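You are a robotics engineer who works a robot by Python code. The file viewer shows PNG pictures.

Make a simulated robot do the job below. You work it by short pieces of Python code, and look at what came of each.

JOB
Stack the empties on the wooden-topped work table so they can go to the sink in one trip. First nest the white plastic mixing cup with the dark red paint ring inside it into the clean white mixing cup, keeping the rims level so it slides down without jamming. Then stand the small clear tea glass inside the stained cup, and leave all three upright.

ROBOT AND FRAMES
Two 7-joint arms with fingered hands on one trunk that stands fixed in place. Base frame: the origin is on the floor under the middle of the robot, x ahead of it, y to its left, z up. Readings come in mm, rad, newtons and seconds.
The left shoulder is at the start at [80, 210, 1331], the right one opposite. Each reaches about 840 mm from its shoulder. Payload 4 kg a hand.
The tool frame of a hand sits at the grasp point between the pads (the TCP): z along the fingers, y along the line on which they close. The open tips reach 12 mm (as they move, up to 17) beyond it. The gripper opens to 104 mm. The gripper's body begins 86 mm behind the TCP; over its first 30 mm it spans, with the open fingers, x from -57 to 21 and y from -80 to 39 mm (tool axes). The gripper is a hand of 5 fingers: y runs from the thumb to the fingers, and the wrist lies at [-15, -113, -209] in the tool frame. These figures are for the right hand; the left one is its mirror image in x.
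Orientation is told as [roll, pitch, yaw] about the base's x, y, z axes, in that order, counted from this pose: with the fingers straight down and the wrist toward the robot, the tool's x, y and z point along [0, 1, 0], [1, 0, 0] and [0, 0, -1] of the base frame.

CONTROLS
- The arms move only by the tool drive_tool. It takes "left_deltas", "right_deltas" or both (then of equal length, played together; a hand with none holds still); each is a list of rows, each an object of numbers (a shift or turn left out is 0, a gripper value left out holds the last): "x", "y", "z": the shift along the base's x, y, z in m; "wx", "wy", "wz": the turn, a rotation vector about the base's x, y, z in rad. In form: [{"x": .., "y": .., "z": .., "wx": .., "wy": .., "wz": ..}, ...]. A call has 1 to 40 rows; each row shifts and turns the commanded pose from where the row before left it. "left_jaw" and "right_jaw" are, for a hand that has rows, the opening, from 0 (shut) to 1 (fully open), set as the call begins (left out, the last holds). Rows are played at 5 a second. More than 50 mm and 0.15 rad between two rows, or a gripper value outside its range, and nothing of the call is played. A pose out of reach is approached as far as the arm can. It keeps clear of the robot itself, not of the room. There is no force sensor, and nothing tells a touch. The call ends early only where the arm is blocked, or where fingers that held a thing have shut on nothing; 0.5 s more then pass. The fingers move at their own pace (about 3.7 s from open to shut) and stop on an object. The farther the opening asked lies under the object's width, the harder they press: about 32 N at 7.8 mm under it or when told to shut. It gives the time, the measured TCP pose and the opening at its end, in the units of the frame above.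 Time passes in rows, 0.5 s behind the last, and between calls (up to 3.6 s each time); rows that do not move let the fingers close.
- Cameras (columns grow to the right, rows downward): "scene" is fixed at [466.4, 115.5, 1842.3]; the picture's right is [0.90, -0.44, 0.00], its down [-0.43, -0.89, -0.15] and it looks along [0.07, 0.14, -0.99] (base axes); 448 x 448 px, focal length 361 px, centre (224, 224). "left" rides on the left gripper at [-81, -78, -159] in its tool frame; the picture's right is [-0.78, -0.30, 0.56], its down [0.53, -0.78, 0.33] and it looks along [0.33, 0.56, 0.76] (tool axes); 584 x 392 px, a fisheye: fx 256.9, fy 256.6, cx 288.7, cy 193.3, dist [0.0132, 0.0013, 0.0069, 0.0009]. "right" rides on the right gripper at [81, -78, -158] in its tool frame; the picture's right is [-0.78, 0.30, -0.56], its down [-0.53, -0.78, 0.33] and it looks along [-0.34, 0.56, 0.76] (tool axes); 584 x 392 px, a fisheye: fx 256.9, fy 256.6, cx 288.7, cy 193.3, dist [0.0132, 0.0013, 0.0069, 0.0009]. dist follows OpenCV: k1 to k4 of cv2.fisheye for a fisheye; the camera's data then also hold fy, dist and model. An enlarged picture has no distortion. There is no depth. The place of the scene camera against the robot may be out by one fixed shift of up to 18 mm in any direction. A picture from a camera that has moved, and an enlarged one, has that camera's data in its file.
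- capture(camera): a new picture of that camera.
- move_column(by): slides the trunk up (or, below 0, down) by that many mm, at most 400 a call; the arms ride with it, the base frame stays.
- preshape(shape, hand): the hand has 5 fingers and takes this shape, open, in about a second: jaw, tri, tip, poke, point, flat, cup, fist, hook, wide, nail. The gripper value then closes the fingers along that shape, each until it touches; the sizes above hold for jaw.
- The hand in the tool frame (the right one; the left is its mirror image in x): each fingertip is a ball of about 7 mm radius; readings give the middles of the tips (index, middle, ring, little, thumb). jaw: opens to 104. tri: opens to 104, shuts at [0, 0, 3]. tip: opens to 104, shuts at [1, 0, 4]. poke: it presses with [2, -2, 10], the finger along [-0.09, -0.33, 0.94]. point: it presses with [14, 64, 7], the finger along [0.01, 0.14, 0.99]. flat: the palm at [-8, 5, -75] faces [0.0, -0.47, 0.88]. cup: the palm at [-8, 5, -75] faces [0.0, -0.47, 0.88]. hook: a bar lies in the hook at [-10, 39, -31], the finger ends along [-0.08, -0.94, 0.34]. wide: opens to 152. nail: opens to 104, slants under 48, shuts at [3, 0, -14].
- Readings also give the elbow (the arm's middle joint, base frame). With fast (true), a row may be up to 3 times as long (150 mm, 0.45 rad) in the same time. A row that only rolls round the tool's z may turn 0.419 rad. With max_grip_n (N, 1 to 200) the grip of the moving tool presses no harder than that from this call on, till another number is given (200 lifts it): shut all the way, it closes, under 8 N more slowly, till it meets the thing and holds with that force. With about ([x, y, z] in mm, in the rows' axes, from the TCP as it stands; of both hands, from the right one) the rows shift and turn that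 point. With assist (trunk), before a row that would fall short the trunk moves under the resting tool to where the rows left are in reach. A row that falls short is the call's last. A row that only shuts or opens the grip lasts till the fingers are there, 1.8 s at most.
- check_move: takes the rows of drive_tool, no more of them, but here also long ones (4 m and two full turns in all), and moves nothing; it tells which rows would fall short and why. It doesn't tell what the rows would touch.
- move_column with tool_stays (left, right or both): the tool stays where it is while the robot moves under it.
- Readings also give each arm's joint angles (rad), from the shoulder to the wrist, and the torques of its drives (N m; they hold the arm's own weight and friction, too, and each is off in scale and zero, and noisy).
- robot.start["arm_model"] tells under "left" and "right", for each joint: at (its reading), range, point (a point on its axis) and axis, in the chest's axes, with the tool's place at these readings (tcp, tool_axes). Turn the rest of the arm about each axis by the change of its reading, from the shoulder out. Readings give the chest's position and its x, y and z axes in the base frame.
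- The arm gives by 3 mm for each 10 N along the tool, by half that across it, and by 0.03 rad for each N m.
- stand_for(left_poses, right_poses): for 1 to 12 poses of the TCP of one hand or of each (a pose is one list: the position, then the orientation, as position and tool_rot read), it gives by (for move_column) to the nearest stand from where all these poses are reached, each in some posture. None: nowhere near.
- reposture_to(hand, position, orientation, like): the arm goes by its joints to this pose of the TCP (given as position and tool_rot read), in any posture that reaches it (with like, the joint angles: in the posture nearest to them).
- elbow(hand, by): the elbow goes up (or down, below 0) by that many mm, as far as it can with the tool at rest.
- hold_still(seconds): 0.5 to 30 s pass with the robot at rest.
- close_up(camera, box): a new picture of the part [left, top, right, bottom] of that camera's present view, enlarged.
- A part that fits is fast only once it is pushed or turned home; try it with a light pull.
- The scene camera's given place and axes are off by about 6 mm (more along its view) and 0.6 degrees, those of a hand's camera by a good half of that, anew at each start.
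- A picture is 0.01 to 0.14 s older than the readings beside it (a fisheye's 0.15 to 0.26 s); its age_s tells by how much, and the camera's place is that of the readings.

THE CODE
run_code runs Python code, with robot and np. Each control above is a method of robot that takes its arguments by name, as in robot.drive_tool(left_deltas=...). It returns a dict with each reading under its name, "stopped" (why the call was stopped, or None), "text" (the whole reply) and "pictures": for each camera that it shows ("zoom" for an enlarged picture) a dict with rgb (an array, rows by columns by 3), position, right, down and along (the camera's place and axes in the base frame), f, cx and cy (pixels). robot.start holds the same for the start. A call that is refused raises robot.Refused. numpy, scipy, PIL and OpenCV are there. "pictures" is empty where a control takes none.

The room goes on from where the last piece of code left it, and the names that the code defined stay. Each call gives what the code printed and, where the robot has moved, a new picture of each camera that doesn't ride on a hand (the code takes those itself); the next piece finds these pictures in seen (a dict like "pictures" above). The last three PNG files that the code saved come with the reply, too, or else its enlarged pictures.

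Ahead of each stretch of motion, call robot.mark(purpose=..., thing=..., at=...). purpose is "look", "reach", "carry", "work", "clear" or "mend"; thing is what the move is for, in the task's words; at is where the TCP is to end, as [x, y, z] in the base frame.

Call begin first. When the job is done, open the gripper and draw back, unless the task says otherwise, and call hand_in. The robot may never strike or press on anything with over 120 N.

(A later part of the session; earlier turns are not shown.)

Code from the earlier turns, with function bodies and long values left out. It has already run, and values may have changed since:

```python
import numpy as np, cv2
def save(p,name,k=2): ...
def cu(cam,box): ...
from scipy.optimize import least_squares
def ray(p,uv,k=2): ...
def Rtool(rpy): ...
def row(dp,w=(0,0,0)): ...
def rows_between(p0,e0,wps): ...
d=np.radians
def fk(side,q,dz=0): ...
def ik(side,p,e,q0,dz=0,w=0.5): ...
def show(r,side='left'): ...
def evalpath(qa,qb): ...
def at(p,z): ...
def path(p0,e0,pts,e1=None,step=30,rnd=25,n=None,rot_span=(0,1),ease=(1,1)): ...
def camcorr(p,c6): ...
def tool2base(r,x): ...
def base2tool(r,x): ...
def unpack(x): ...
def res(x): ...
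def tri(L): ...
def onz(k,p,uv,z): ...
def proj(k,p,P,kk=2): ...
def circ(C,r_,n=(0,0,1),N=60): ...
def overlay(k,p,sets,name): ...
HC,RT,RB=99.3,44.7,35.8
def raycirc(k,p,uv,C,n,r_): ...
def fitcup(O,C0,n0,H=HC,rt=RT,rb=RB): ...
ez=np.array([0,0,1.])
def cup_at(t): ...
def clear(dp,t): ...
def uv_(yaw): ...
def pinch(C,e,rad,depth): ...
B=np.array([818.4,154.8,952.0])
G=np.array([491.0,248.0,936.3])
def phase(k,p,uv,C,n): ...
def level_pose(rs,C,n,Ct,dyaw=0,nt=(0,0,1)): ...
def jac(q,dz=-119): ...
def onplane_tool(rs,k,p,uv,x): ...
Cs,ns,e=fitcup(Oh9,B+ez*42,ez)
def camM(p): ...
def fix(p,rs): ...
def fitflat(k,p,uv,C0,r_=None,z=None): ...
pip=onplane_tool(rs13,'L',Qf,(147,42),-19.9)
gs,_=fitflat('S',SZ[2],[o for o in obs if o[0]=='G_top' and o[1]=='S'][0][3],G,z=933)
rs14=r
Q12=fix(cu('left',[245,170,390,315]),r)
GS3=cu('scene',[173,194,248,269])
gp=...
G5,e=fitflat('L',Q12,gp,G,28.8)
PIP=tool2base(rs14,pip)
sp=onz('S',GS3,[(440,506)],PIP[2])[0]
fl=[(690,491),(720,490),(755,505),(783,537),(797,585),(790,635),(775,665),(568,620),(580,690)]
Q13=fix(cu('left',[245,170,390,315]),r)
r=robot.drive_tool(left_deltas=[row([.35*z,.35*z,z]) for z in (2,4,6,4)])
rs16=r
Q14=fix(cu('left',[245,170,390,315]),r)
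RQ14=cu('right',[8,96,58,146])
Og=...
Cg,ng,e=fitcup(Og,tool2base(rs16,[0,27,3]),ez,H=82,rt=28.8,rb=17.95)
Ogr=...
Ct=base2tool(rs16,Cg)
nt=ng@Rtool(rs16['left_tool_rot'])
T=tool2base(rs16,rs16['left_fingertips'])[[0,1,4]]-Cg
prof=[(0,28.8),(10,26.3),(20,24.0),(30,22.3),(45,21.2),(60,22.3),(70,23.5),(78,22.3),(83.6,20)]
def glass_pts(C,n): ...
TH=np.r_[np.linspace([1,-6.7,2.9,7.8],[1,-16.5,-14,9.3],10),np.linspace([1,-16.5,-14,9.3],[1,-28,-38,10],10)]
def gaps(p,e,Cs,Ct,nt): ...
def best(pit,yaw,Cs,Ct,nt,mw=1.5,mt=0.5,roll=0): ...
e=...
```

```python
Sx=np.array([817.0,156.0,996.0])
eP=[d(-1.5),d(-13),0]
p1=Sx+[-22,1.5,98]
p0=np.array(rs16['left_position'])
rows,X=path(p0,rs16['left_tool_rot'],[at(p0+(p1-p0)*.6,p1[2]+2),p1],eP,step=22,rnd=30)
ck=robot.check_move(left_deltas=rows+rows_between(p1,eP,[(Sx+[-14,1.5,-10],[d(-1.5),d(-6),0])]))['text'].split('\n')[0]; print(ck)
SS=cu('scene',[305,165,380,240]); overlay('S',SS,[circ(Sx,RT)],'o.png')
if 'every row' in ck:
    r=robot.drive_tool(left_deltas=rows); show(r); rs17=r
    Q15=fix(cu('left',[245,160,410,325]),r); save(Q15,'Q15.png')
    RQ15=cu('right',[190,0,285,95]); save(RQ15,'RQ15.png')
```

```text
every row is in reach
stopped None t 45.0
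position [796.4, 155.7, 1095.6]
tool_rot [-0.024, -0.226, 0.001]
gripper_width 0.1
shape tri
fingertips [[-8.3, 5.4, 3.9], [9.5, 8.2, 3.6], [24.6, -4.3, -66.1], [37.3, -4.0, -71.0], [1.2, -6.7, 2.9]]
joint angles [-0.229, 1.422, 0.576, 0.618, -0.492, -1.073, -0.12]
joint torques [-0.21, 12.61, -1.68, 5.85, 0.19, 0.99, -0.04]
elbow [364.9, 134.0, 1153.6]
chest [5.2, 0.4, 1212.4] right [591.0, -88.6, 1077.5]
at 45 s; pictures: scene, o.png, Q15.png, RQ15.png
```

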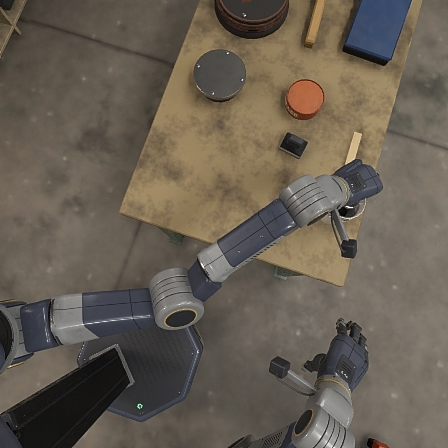

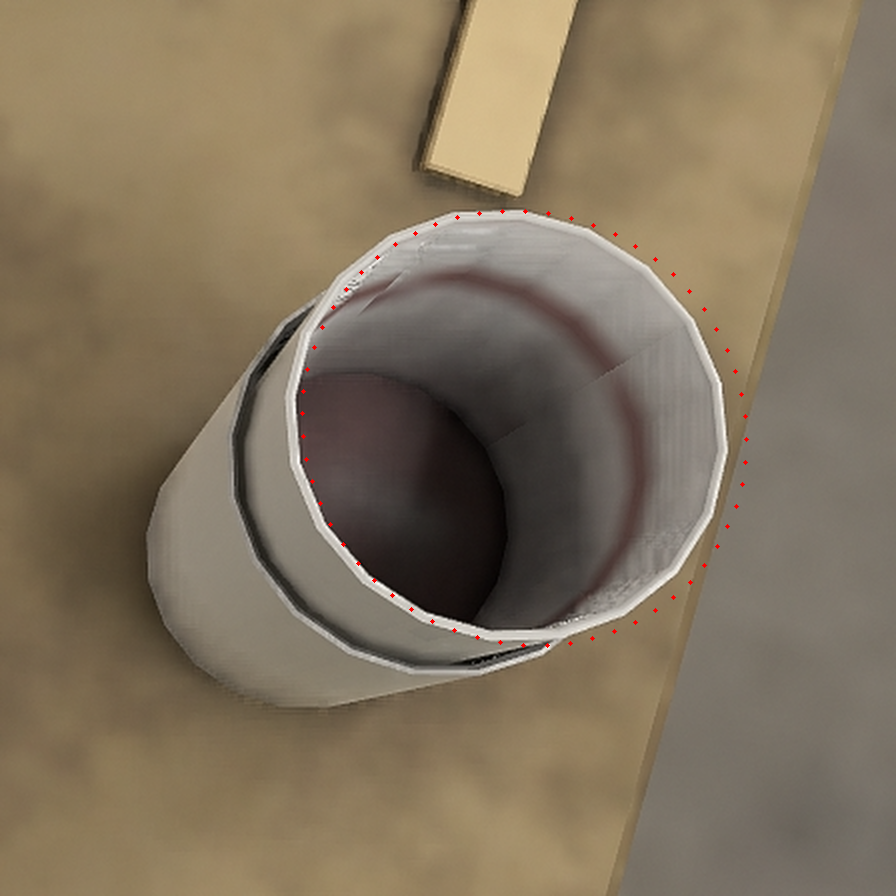

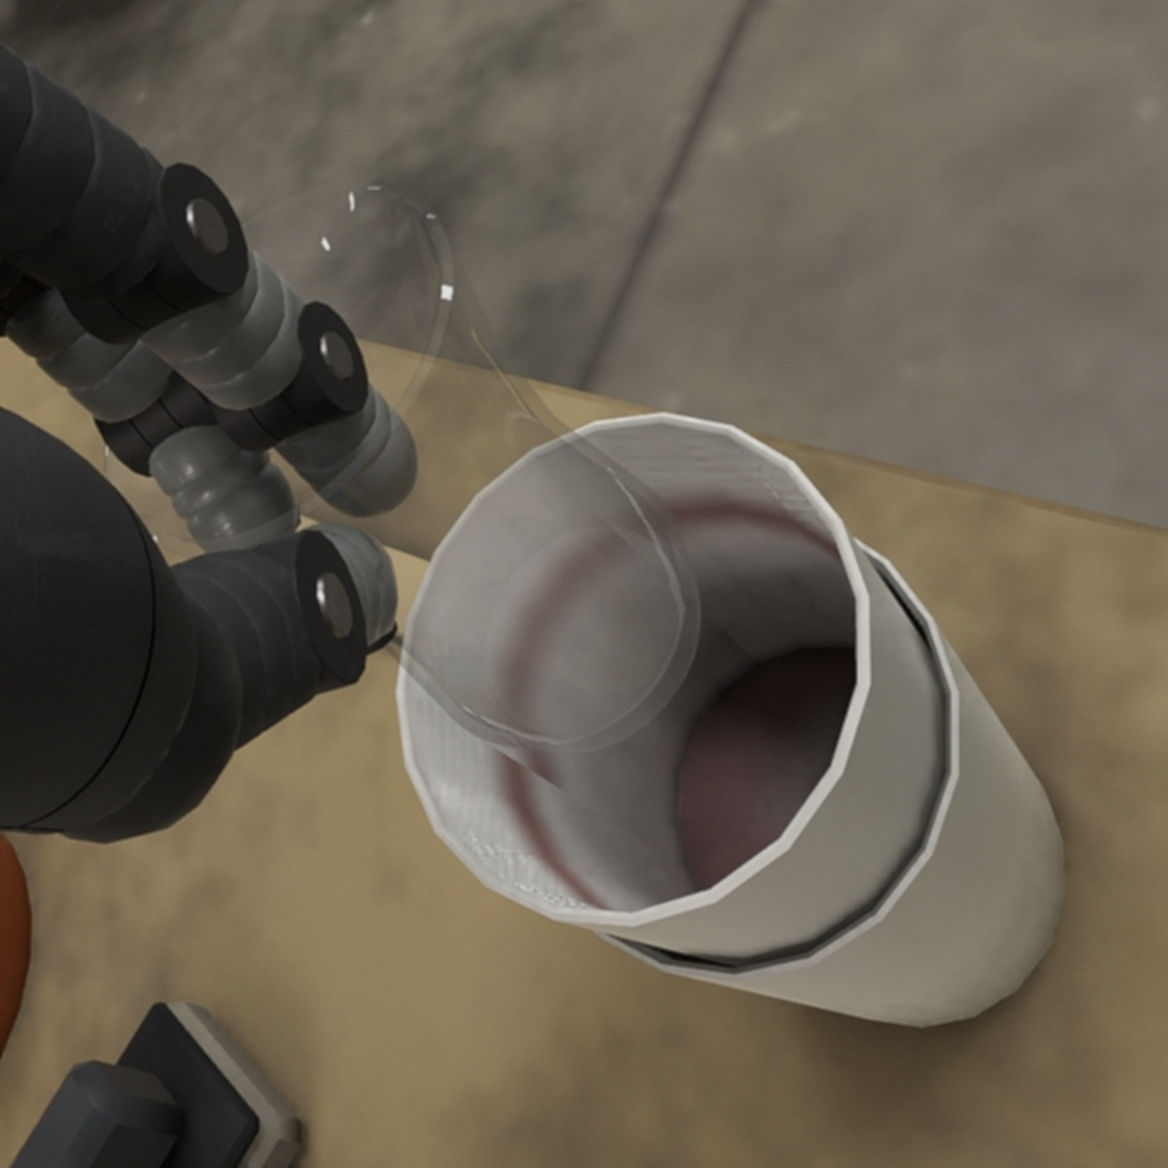

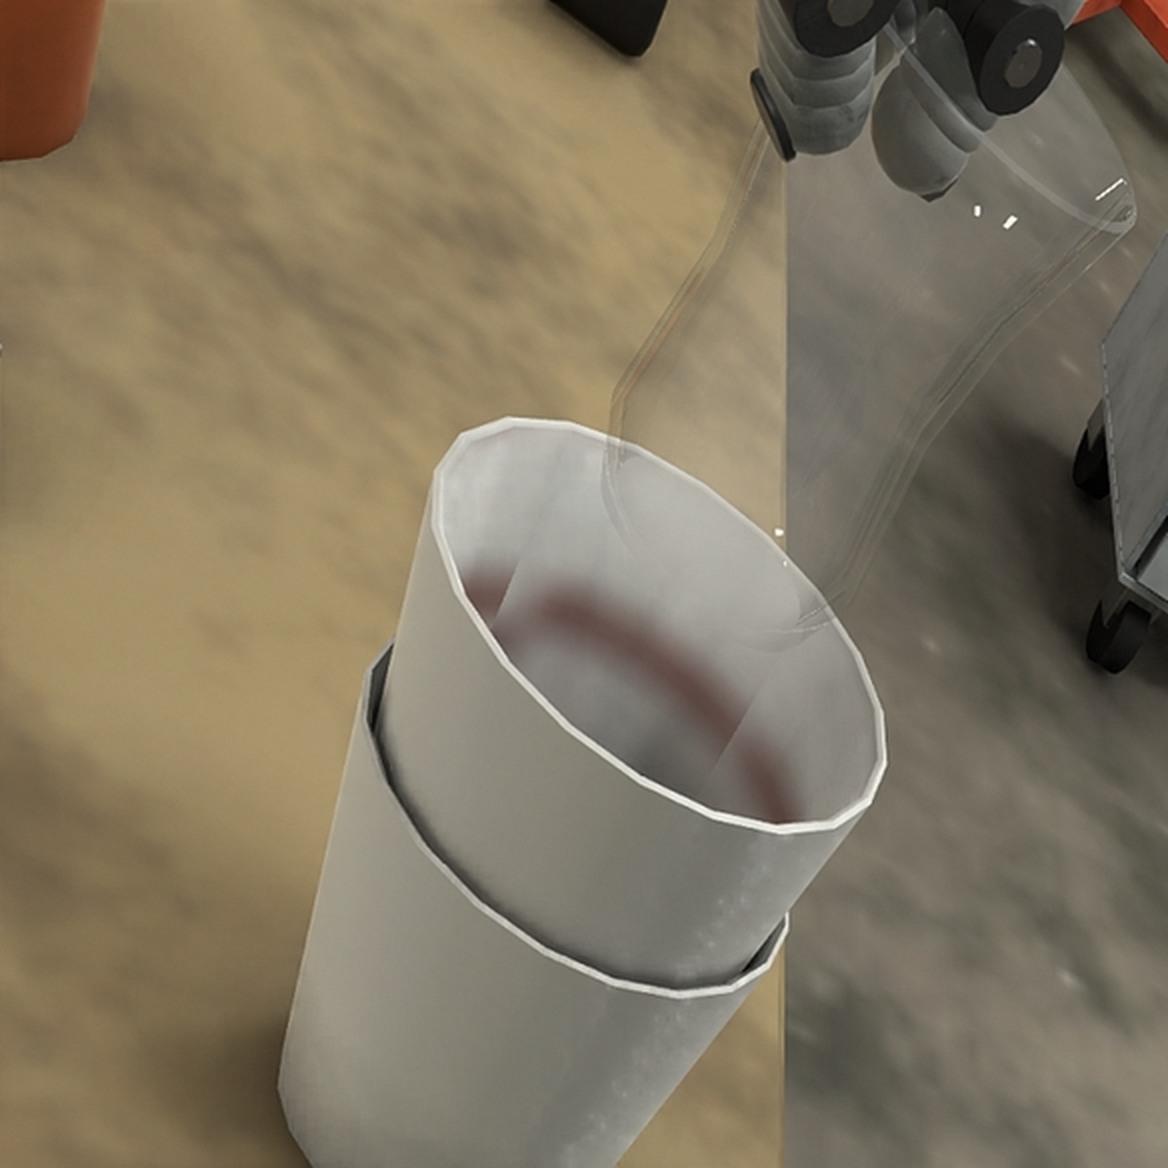

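```python
Os=[('t','L',Q15,[(396,692),(405,624),(434,555),(478,495),(537,450),(600,422),(667,413),(734,426),(795,462),(842,521),(869,597),(869,685),(843,771),(789,848),(715,902),(635,925),(555,919),(487,884),(436,832),(406,766)])]
Ob=[('t','L',Q15,[(890,562),(934,617),(958,692),(958,773),(932,852),(880,921),(812,961),(737,976),(664,968)]),
('b','L',Q15,[(924,1026),(973,1017),(1015,993),(1046,955),(1063,906),(1063,852),(1046,801)])]
Cs,ns,e=fitcup(Os,Sx,ez); Cb,nb,e2=fitcup(Ob,B,ez); print(Cs,ns,e,Cb,nb,e2)
Csf,e=fitflat('L',Q15,Os[0][3],Sx,RT); print(Csf,e)
for dz in (95,97.2,99): print(fitflat('L',Q15,[(678,798),(684,752),(708,707),(745,672),(790,651),(840,646),(682,848)],Sx,z=Csf[2]-dz))
Og=[('t','L',Q15,[(252,216),(300,192),(345,181),(385,184),(418,199),(441,227),(453,265),(451,310),(437,362),(410,410),(372,462),(325,502),(275,535),(215,551),(160,543),(125,515),(106,475),(104,450)]),
('b','L',Q15,[(686,610),(676,660),(648,702),(605,733),(560,742),(520,733),(488,655),(495,605),(530,555),(580,526)])]
Cg,ng,e=fitcup(Og,tool2base(rs17,Ct),ez,H=82,rt=28.8,rb=17.95); print(Cg,ng,e)
Ct2=base2tool(rs17,Cg); nt2=ng@Rtool(rs17['left_tool_rot']); print('in tool',Ct2,nt2,np.degrees(np.arcsin(nt2[1])))
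for pit in (10,9,8,7,6):
    p,e,al,gp_=best(pit,0,Csf,Ct2,nt2,roll=d(-1.5)); print(pit,(p-Csf).round(1),round(al,1),np.round(gp_[:4],1),gp_[4].round(1))
overlay('L',Q15,[circ(Cg,28.8,ng,N=30),circ(Cg-83.6*ng,20,ng,N=30)],'o.png')
```

```text
[818.1405 158.2107 995.5864] [ 0.0091 -0.0049  0.9999] 0.14591303503836853 [819.4527 158.6736 949.7722] [ 0.0054 -0.0066  1.    ] 0.19560649688473603
[818.322  158.4142 995.1366] 0.16756140725032143
(array([817.8953, 158.1583,  33.1911]), np.float64(0.1515679763344696))
(array([818.7575, 158.6909,  33.4096]), np.float64(0.15256569839244327))
(array([819.463 , 159.1266,  33.5884]), np.float64(0.15338201643988916))
[ 820.6463  154.1185 1099.0207] [ 0.1121 -0.0088  0.9937] 0.412895258707523
in tool [-1.5549 24.3947  2.137 ] [-0.0316  0.3319 -0.9428] 19.382391977940724
10 [-13.2   1.1  -8.5] 9.4 [1.5 5.2 0.5 8. ] [ -2.4   0.1 -88.8]
9 [-13.3   1.1  -9.1] 10.4 [1.5 4.  0.5 7. ] [ -3.9   0.1 -89.6]
8 [-13.4   1.1  -9.7] 11.4 [1.5 2.9 0.5 6.2] [ -5.4   0.1 -90.3]
7 [-13.4   1.1 -10.3] 12.4 [1.5 1.8 0.5 5.3] [ -6.9   0.1 -91.1]
6 [-13.4   1.1 -11. ] 13.4 [1.5 0.7 0.5 4.4] [ -8.3   0.1 -91.9]
at 45 s; pictures: o.png
```

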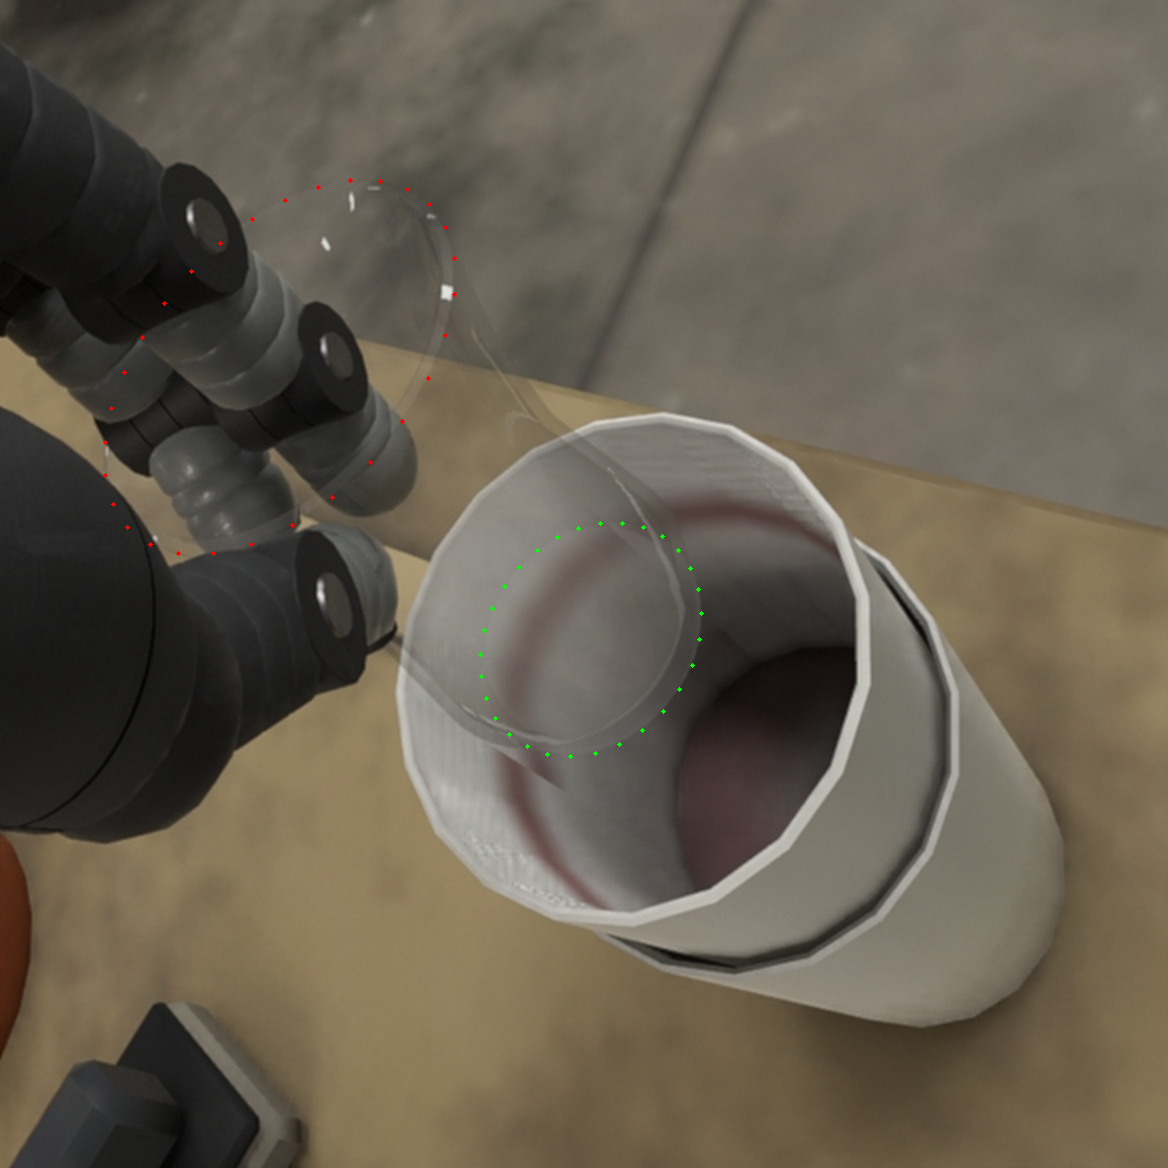

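```python
eP=[d(-1.6),d(-7.5),0]
p1=Csf+[-15,1.0,4]; p0=np.array(rs17['left_position'])
robot.mark(purpose='carry',thing='clear tea glass',at=[float(a) for a in Csf+[-13.5,1,-11]])
rows,X=path(p0,rs17['left_tool_rot'],[p1],eP,step=9)
ck=robot.check_move(left_deltas=rows+[row([3,0,-16])])['text'].split('\n')[0]; print(ck)
if 'every row' in ck:
    r=robot.drive_tool(left_deltas=rows); show(r); rs18=r
    Q16=fix(cu('left',[235,150,420,335]),r); save(Q16,'Q16.png')
    Q17=fix(cu('left',[245,165,355,275]),r); save(Q17,'Q17.png')
    RQ16=cu('right',[200,10,275,85]); save(RQ16,'RQ16.png')
```

```text
every row is in reach
stopped None t 48.7
position [801.9, 159.1, 998.1]
tool_rot [-0.026, -0.134, -0.002]
gripper_width 0.1
shape tri
fingertips [[-8.3, 5.4, 3.9], [9.5, 8.2, 3.6], [24.6, -4.3, -66.1], [37.3, -4.0, -71.0], [2.3, -7.5, 2.9]]
joint angles [-0.166, 1.358, 0.569, 0.421, -0.483, -0.932, -0.073]
joint torques [-0.34, 13.12, -0.92, 6.03, 0.09, 0.9, 0.03]
elbow [362.8, 150.7, 1134.5]
chest [5.3, 0.5, 1212.4] right [591.1, -88.6, 1077.5]
at 49 s; pictures: scene, Q16.png, Q17.png, RQ16.png
```

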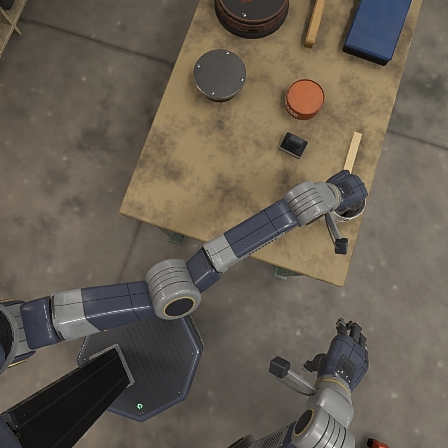

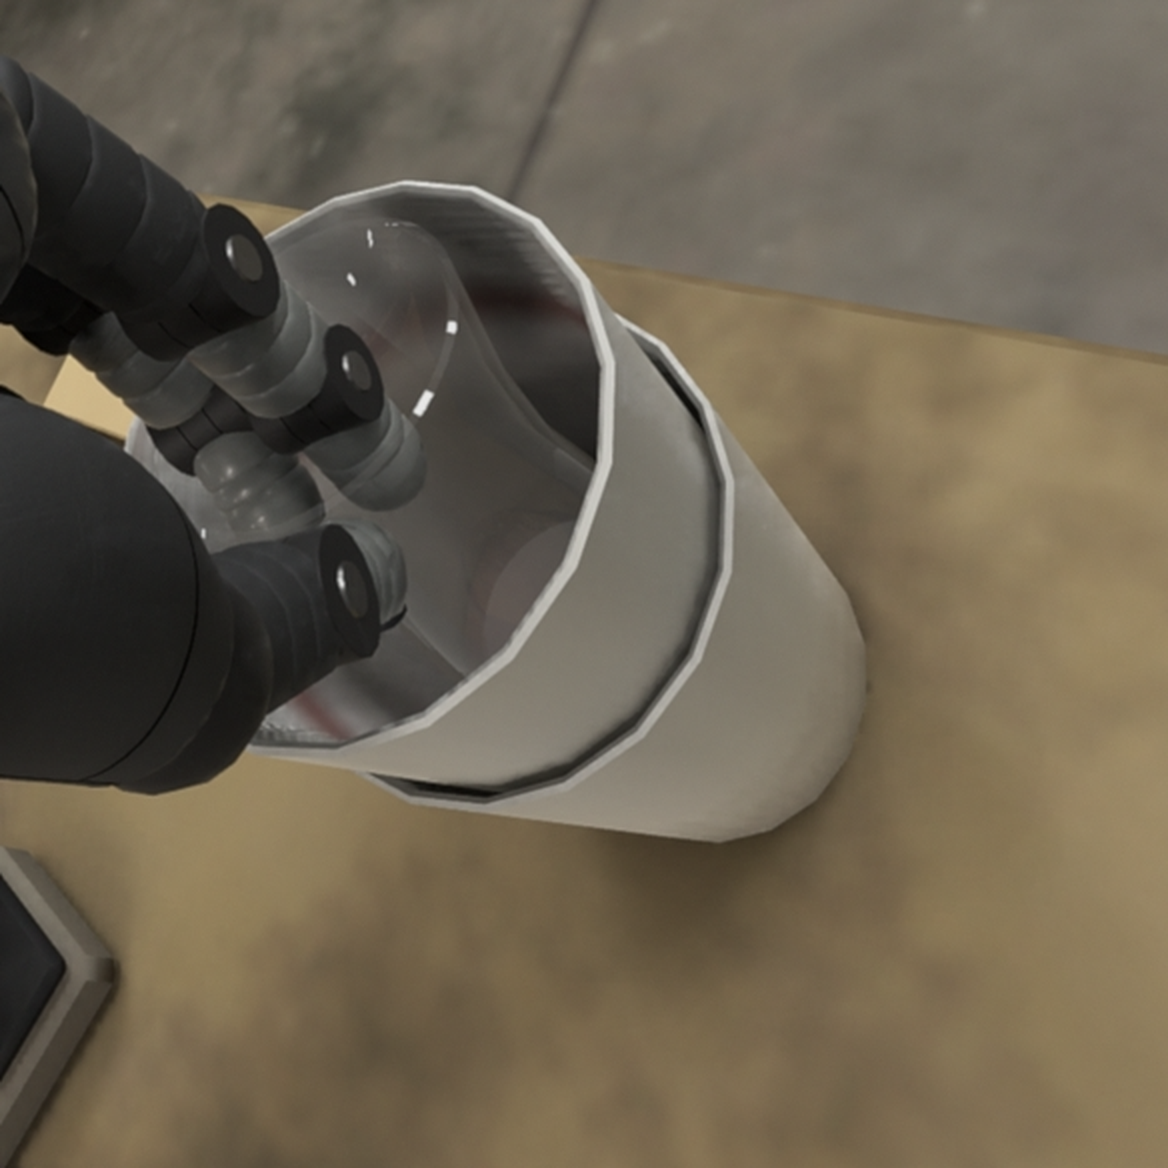

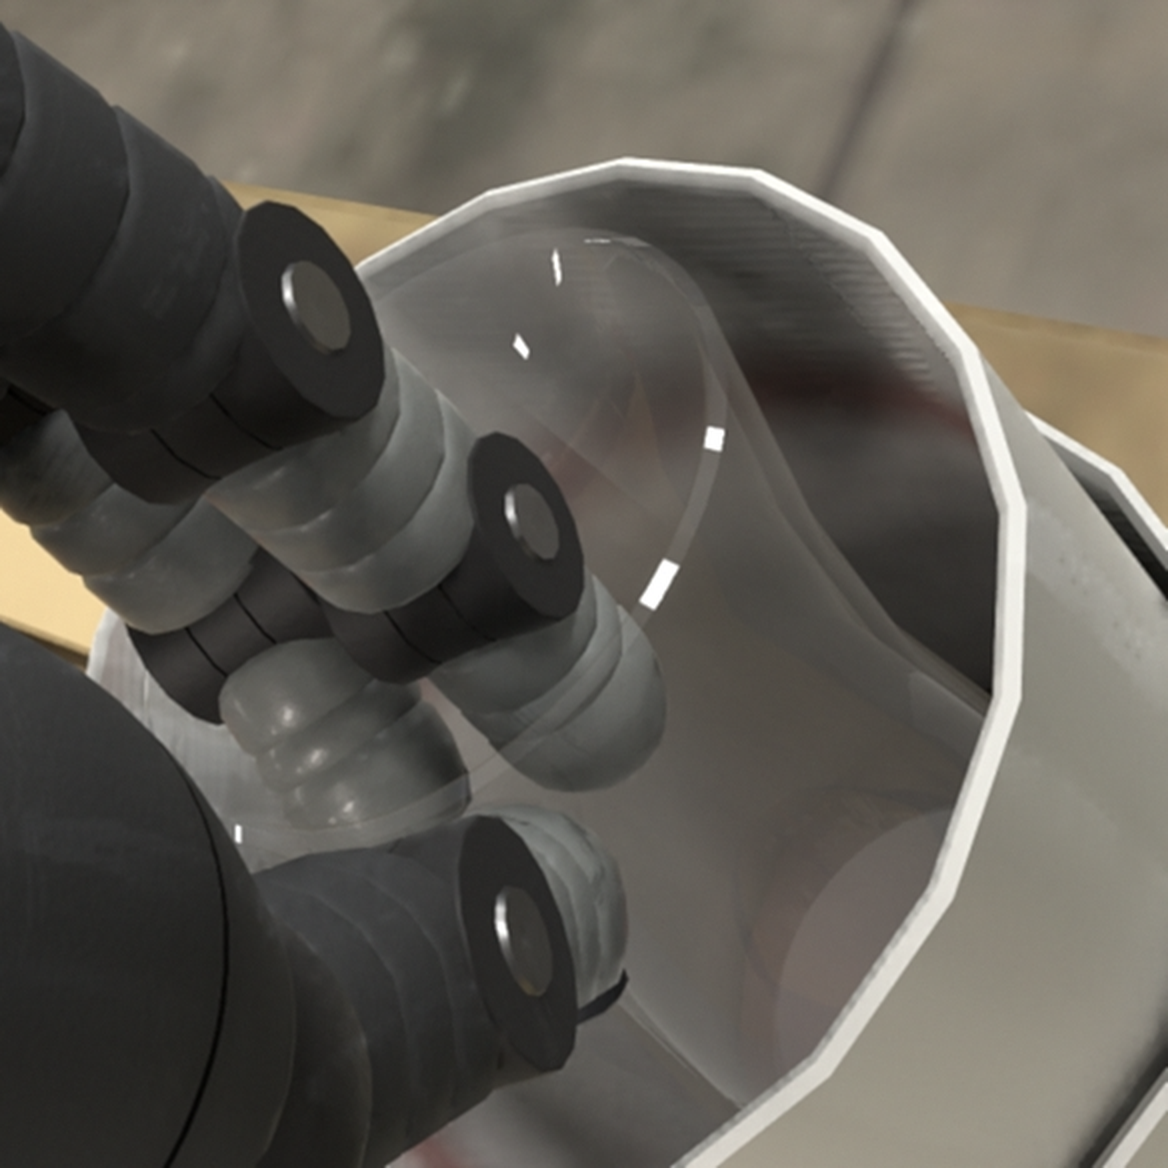

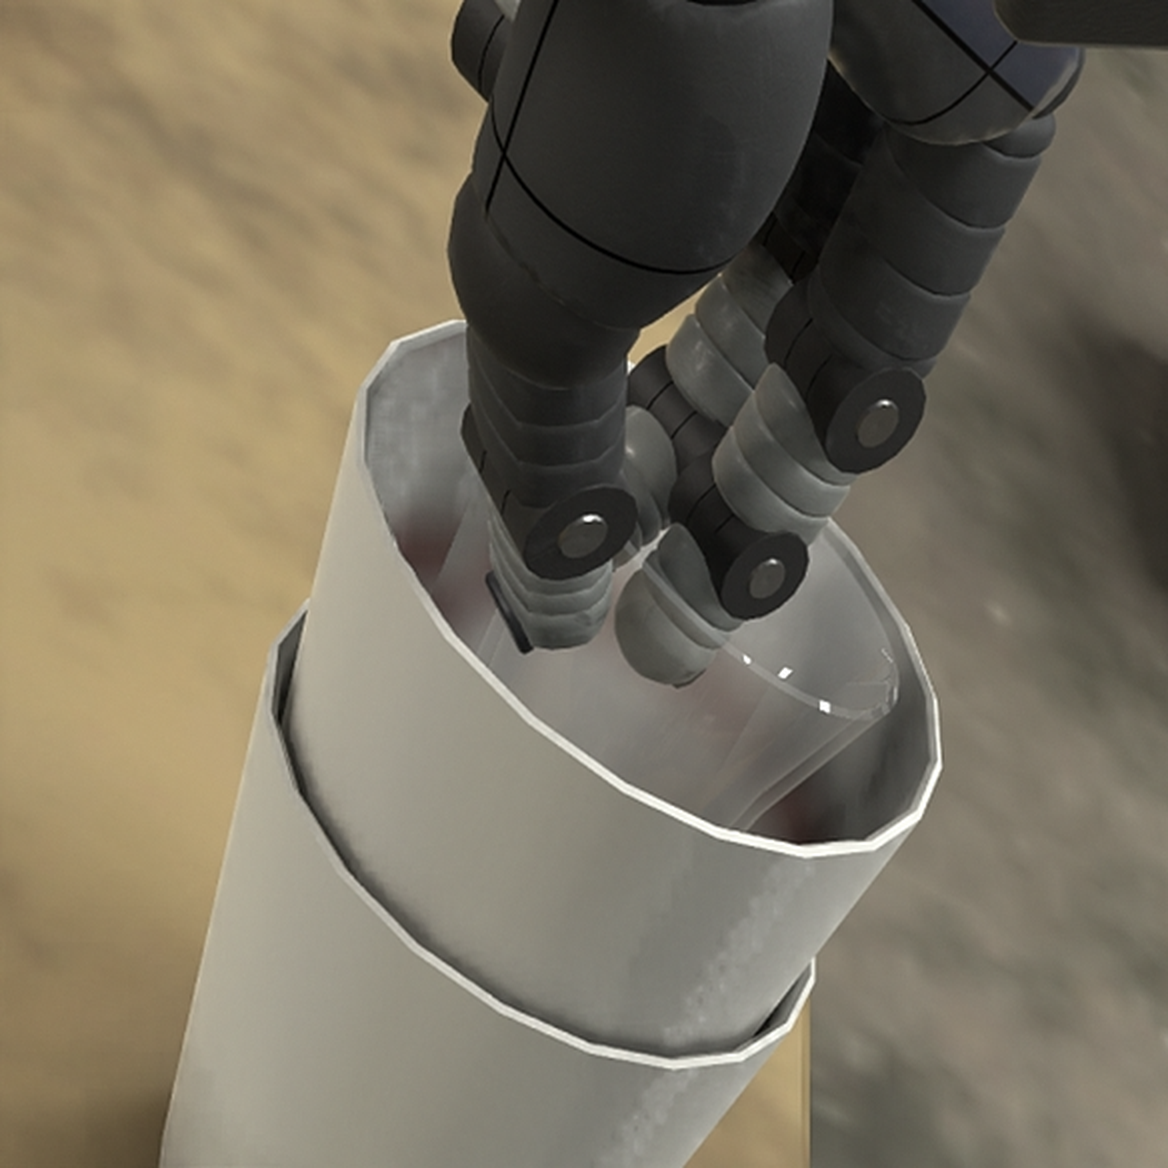

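```python
Os=[('t','L',Q16,[(334,198),(404,180),(476,186),(541,219),(591,281),(615,364),(611,463),(578,566),(514,659),(431,724),(341,753),(257,749),(123,447)])]
Ob=[('t','L',Q16,[(665,343),(711,403),(734,481),(732,569),(702,660),(645,737),(572,789),(490,810),(414,803)]),
('b','L',Q16,[(718,842),(768,831),(813,802),(846,758),(864,705),(865,647),(848,595)])]
Cs,ns,e=fitcup(Os,Sx,ez); Cb,nb,e2=fitcup(Ob,B,ez); print(Cs,ns,e,Cb,nb,e2)
Csf,e=fitflat('L',Q16,Os[0][3],Sx,RT); print(Csf,e)
Og=[('t','L',Q17,[(385,292),(450,255),(510,233),(570,226),(625,233),(675,260),(710,305),(727,370),(724,440),(705,510),(678,570),(640,635),(590,695),(520,765),(450,812),(380,840),(300,852)]),
('b','L',Q17,[(950,810),(900,823),(850,855),(805,905),(780,965),(776,1020)])]
Cg,ng,e=fitcup(Og,tool2base(rs18,Ct),ez,H=82,rt=28.8,rb=17.95); print(Cg,ng,e)
Ct3=base2tool(rs18,Cg); nt3=ng@Rtool(rs18['left_tool_rot']); print('in tool',Ct3,nt3,np.degrees(np.arcsin(nt3[1])))
p0=np.array(rs18['left_position'])
print(p0-Csf,gaps(p0,rs18['left_tool_rot'],Csf,Ct3,nt3))
# cross-check with the right camera
rp=[(393,343),(359,391),(359,468),(387,545),(438,633),(522,716),(618,787),(717,837),(804,858),(875,852),(921,821),(942,768),(938,702),(909,626)]
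Cr,e=fitflat('R',RQ16,rp,Sx,RT); print(Cr,e)
RQf=dict(RQ16); RQf['position']=RQ16['position']+Csf-Cr
for n_,a_,b_ in (('thumb IP',(523,940),(584,537)),('DIP',(533,521),(767,578)),('PIP',(318,305),(879,422))):
    P=tri([('L',Q17,a_),('R',RQf,b_)]); print(n_,base2tool(rs18,P),proj('R',RQf,P)-b_)
for dp in ([1,0,-12],[1.5,0,-14],[2,0,-16]): print(dp,np.round(gaps(p0+dp,rs18['left_tool_rot'],Csf,Ct3,nt3)[:4],1))
```

```text
[815.7987 157.508  992.9684] [-0.0039 -0.0088  1.    ] 0.14631951200668503 [815.0197 157.3422 950.6011] [ 0.0012 -0.0014  1.    ] 0.11807991903851837
[815.5142 157.4077 993.3398] 0.19174997341334143
[ 826.0481  157.2872 1000.0713] [ 0.1937 -0.0113  0.981 ] 0.11626370717011139
in tool [-1.7308 24.1985  1.3185] [-0.0355  0.323  -0.9457] 18.844936814708493
[-13.6142   1.6923   4.7602] (np.float64(6.965227673318168), np.float64(18.041507227982564), np.float64(9.380980297414792), np.float64(21.24327282802208), array([ -5.6562,   0.8239, -75.2805]))
[815.605  156.0887 994.5229] 0.2329869334285077
thumb IP [ -8.1678 -17.5301 -16.4332] [[-1.1729 -1.4501]]
DIP [-16.2923  11.4528 -10.4461] [[0.1153 0.0985]]
PIP [-18.3106  19.4602 -34.6983] [[0.1594 0.1332]]
[1, 0, -12] [1.3 6.  2.5 9.2]
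[1.5, 0, -14] [0.7 4.  1.8 7.2]
[2, 0, -16] [-0.   2.   1.1  5.2]
at 49 s; pictures: none, as the robot has not moved
```

```python
rows,X=path(p0,rs18['left_tool_rot'],[p0+[0.9,0,-18]],None,n=7)
r=robot.drive_tool(left_deltas=rows); show(r); rs19=r
Q18=fix(cu('left',[235,150,420,335]),r); save(Q18,'Q18.png')
Q19=fix(cu('left',[245,165,355,275]),r); save(Q19,'Q19.png')
RQ18=cu('right',[200,10,275,85]); save(RQ18,'RQ18.png')
```

```text
stopped None t 50.5
position [804.0, 160.0, 982.5]
tool_rot [-0.024, -0.139, 0.0]
gripper_width 0.1
shape tri
fingertips [[-8.3, 5.4, 3.9], [9.5, 8.2, 3.6], [24.6, -4.3, -66.1], [37.3, -4.0, -71.0], [2.3, -7.5, 2.9]]
joint angles [-0.157, 1.339, 0.567, 0.398, -0.478, -0.892, -0.07]
joint torques [-0.77, 11.11, -0.99, 4.79, 0.04, 0.44, -0.09]
elbow [364.3, 152.7, 1127.4]
chest [4.2, 0.3, 1211.8] right [590.8, -88.7, 1077.6]
at 51 s; pictures: scene, Q18.png, Q19.png, RQ18.png
```

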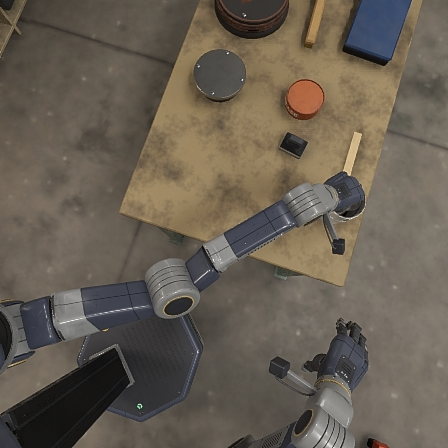

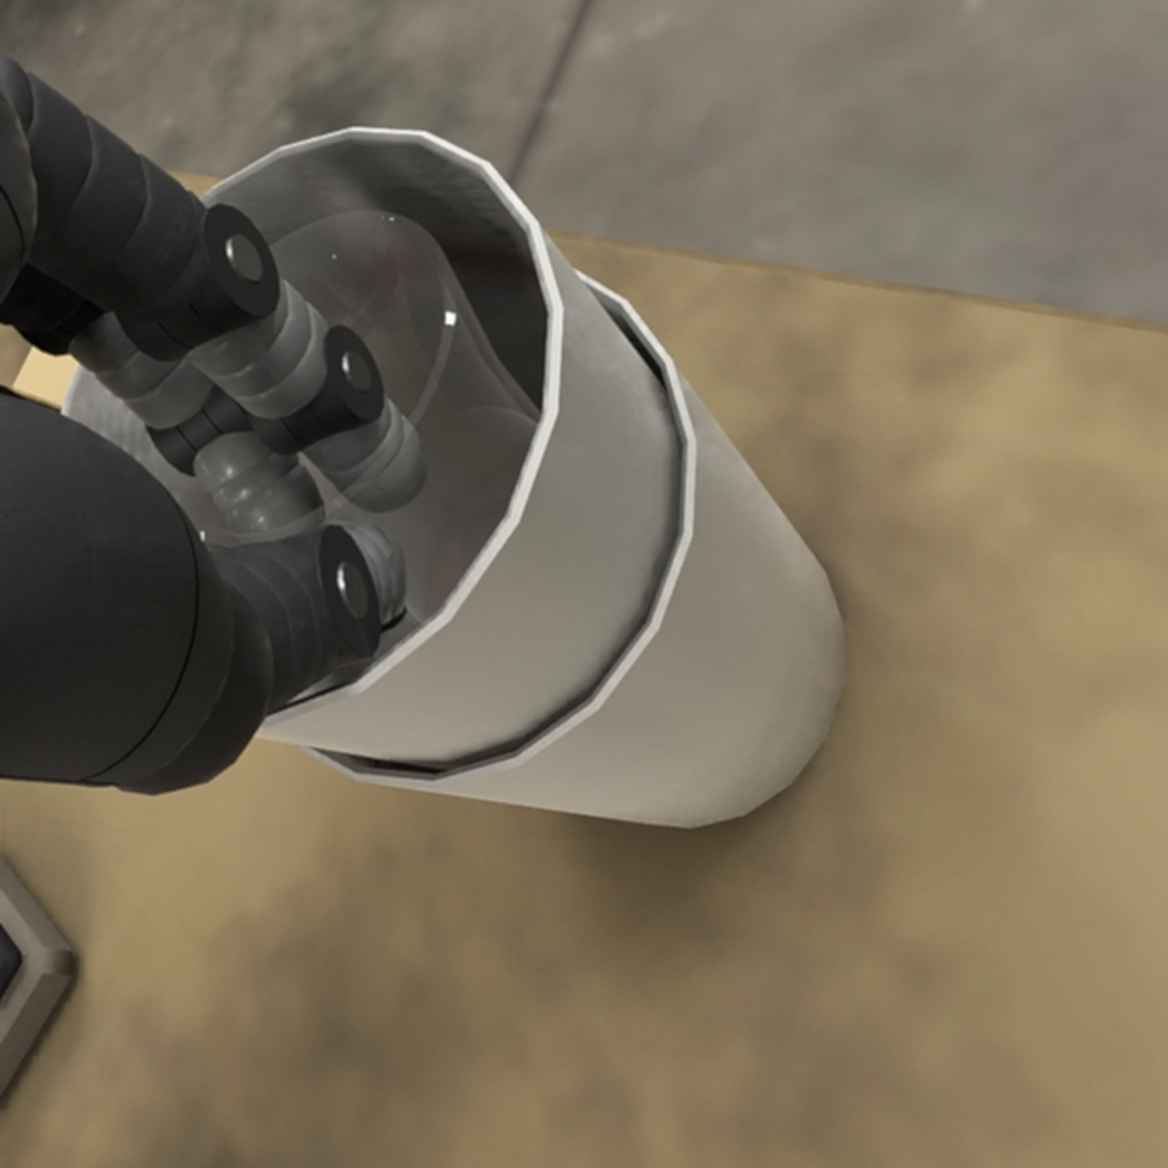

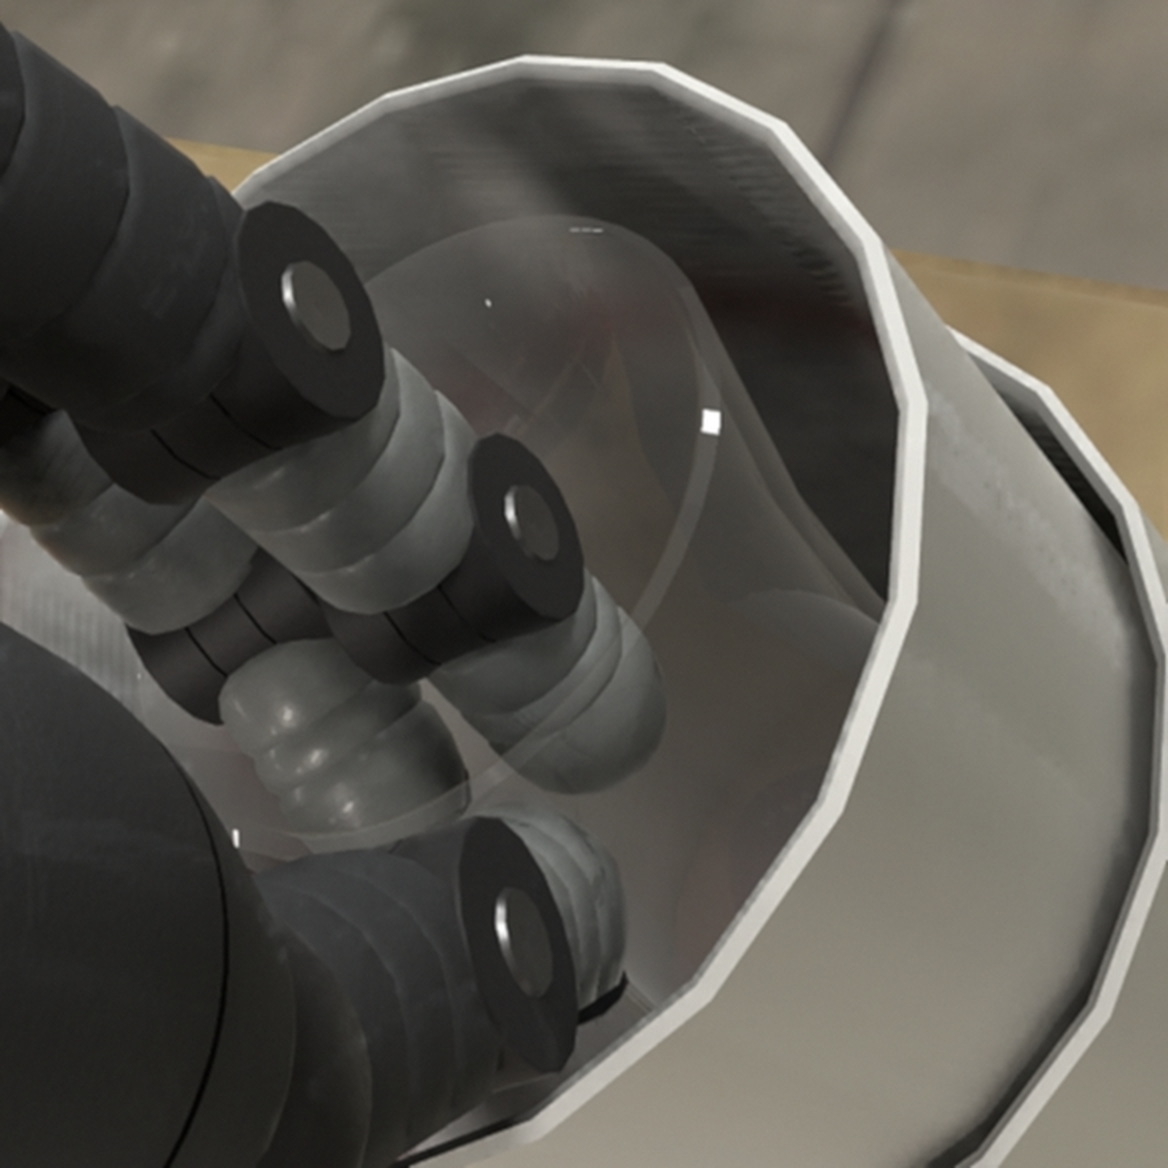

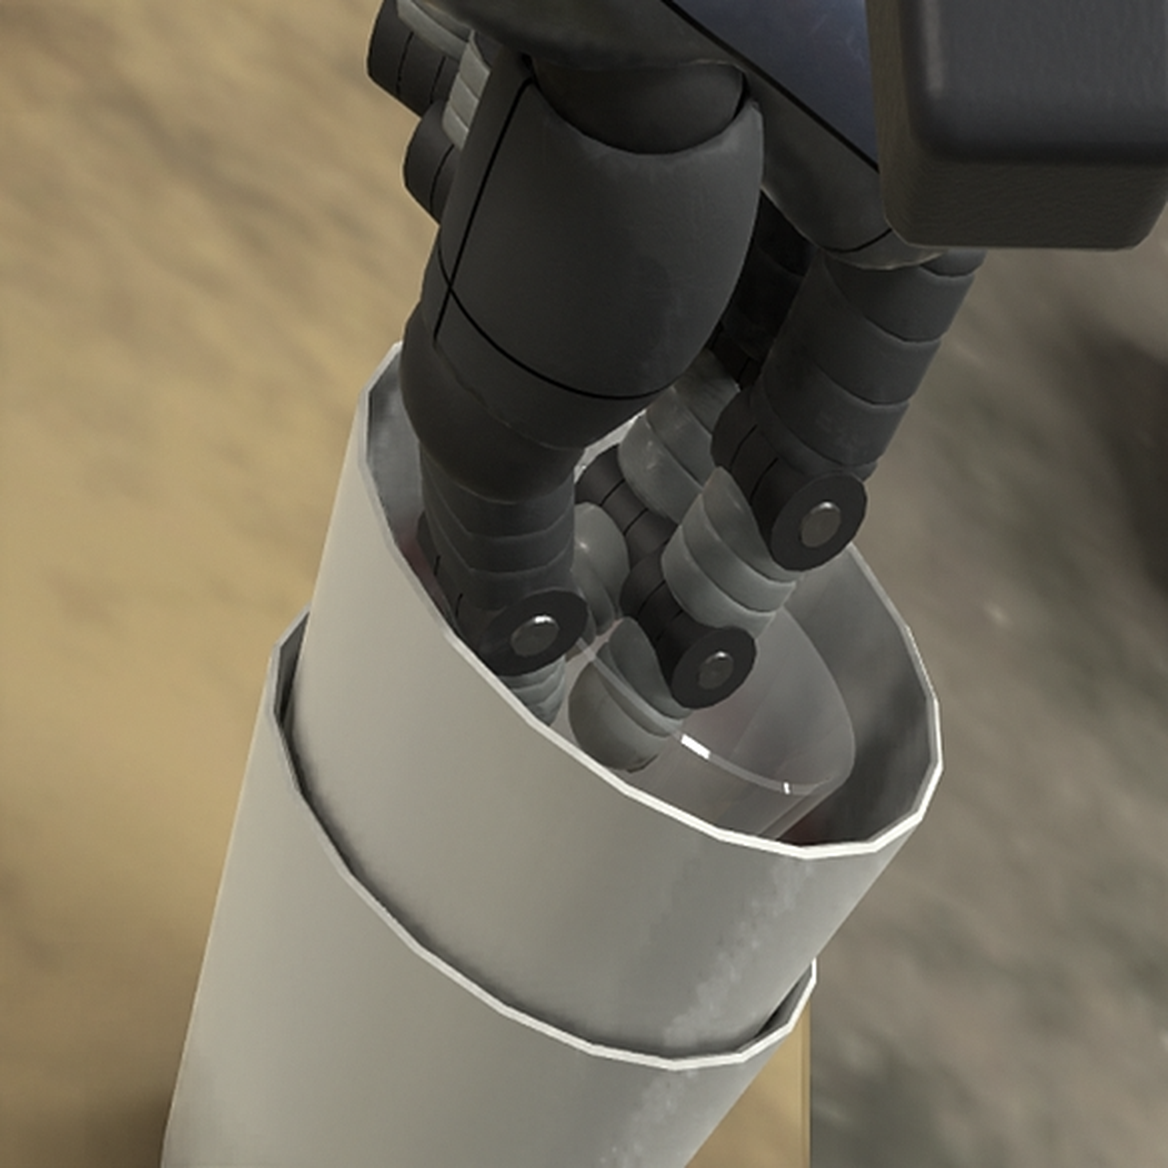

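```python
Os=[('t','L',Q18,[(214,186),(282,147),(354,127),(426,131),(492,164),(542,225),(565,310),(559,412),(522,518),(452,615),(359,690),(268,722),(60,410)])]
Csf,e=fitflat('L',Q18,Os[0][3],Sx,RT)
Og=[('t','L',Q19,[(372,282),(430,246),(495,222),(555,214),(615,222),(665,250),(700,295),(720,355),(720,425),(703,500),(675,565),(640,622),(590,690),(520,762),(450,812),(380,842),(300,855)])]
Cg,ng,e=fitcup(Og,tool2base(rs19,Ct),ez,H=82,rt=28.8,rb=17.95); print(Cg-Csf,ng,e)
gp_=gaps(np.array(rs19['left_position']),rs19['left_tool_rot'],Csf,base2tool(rs19,Cg),ng@Rtool(rs19['left_tool_rot'])); print(gp_)
if gp_[1]<6:
    robot.mark(purpose='clear',thing='clear tea glass',at=[800.,160.,1032.])
    rows=[row(x) for x in ([1,0,1],[2,0,1.5],[2,0,2.5],[1,0,5],[0,0,9],[-1,0,13],[-4,0,13],[-4,0,7])]
    r=robot.drive_tool(left_deltas=rows,left_jaw=0.13); show(r); rs20=r
    Q20=fix(cu('left',[245,150,420,325]),r); save(Q20,'Q20.png')
    RQ20=cu('right',[185,15,285,115]); save(RQ20,'RQ20.png')
```

```text
[10.4151  0.5923 -8.5879] [0.1562 0.0043 0.9877] 0.09947961779163979
(np.float64(2.0470497059741533), np.float64(2.9152453344983797), np.float64(-1.0711519892710086), np.float64(5.601445505610947), array([ -2.6401,   0.2349, -91.1615]))
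stopped None t 52.7
position [799.7, 159.4, 1032.2]
tool_rot [-0.026, -0.131, -0.002]
gripper_width 14.5
shape tri
fingertips [[-9.7, 13.8, 3.4], [9.6, 13.1, 4.1], [25.4, -7.3, -56.1], [36.0, -9.1, -62.5], [-0.2, -15.5, 3.0]]
joint angles [-0.18, 1.41, 0.607, 0.447, -0.525, -1.004, -0.087]
joint torques [0.06, 13.17, -1.3, 4.96, 0.1, 0.79, 0.06]
elbow [363.6, 145.5, 1148.5]
chest [4.5, 0.3, 1212.5] right [591.1, -88.6, 1077.5]
at 53 s; pictures: scene, Q20.png, RQ20.png
```

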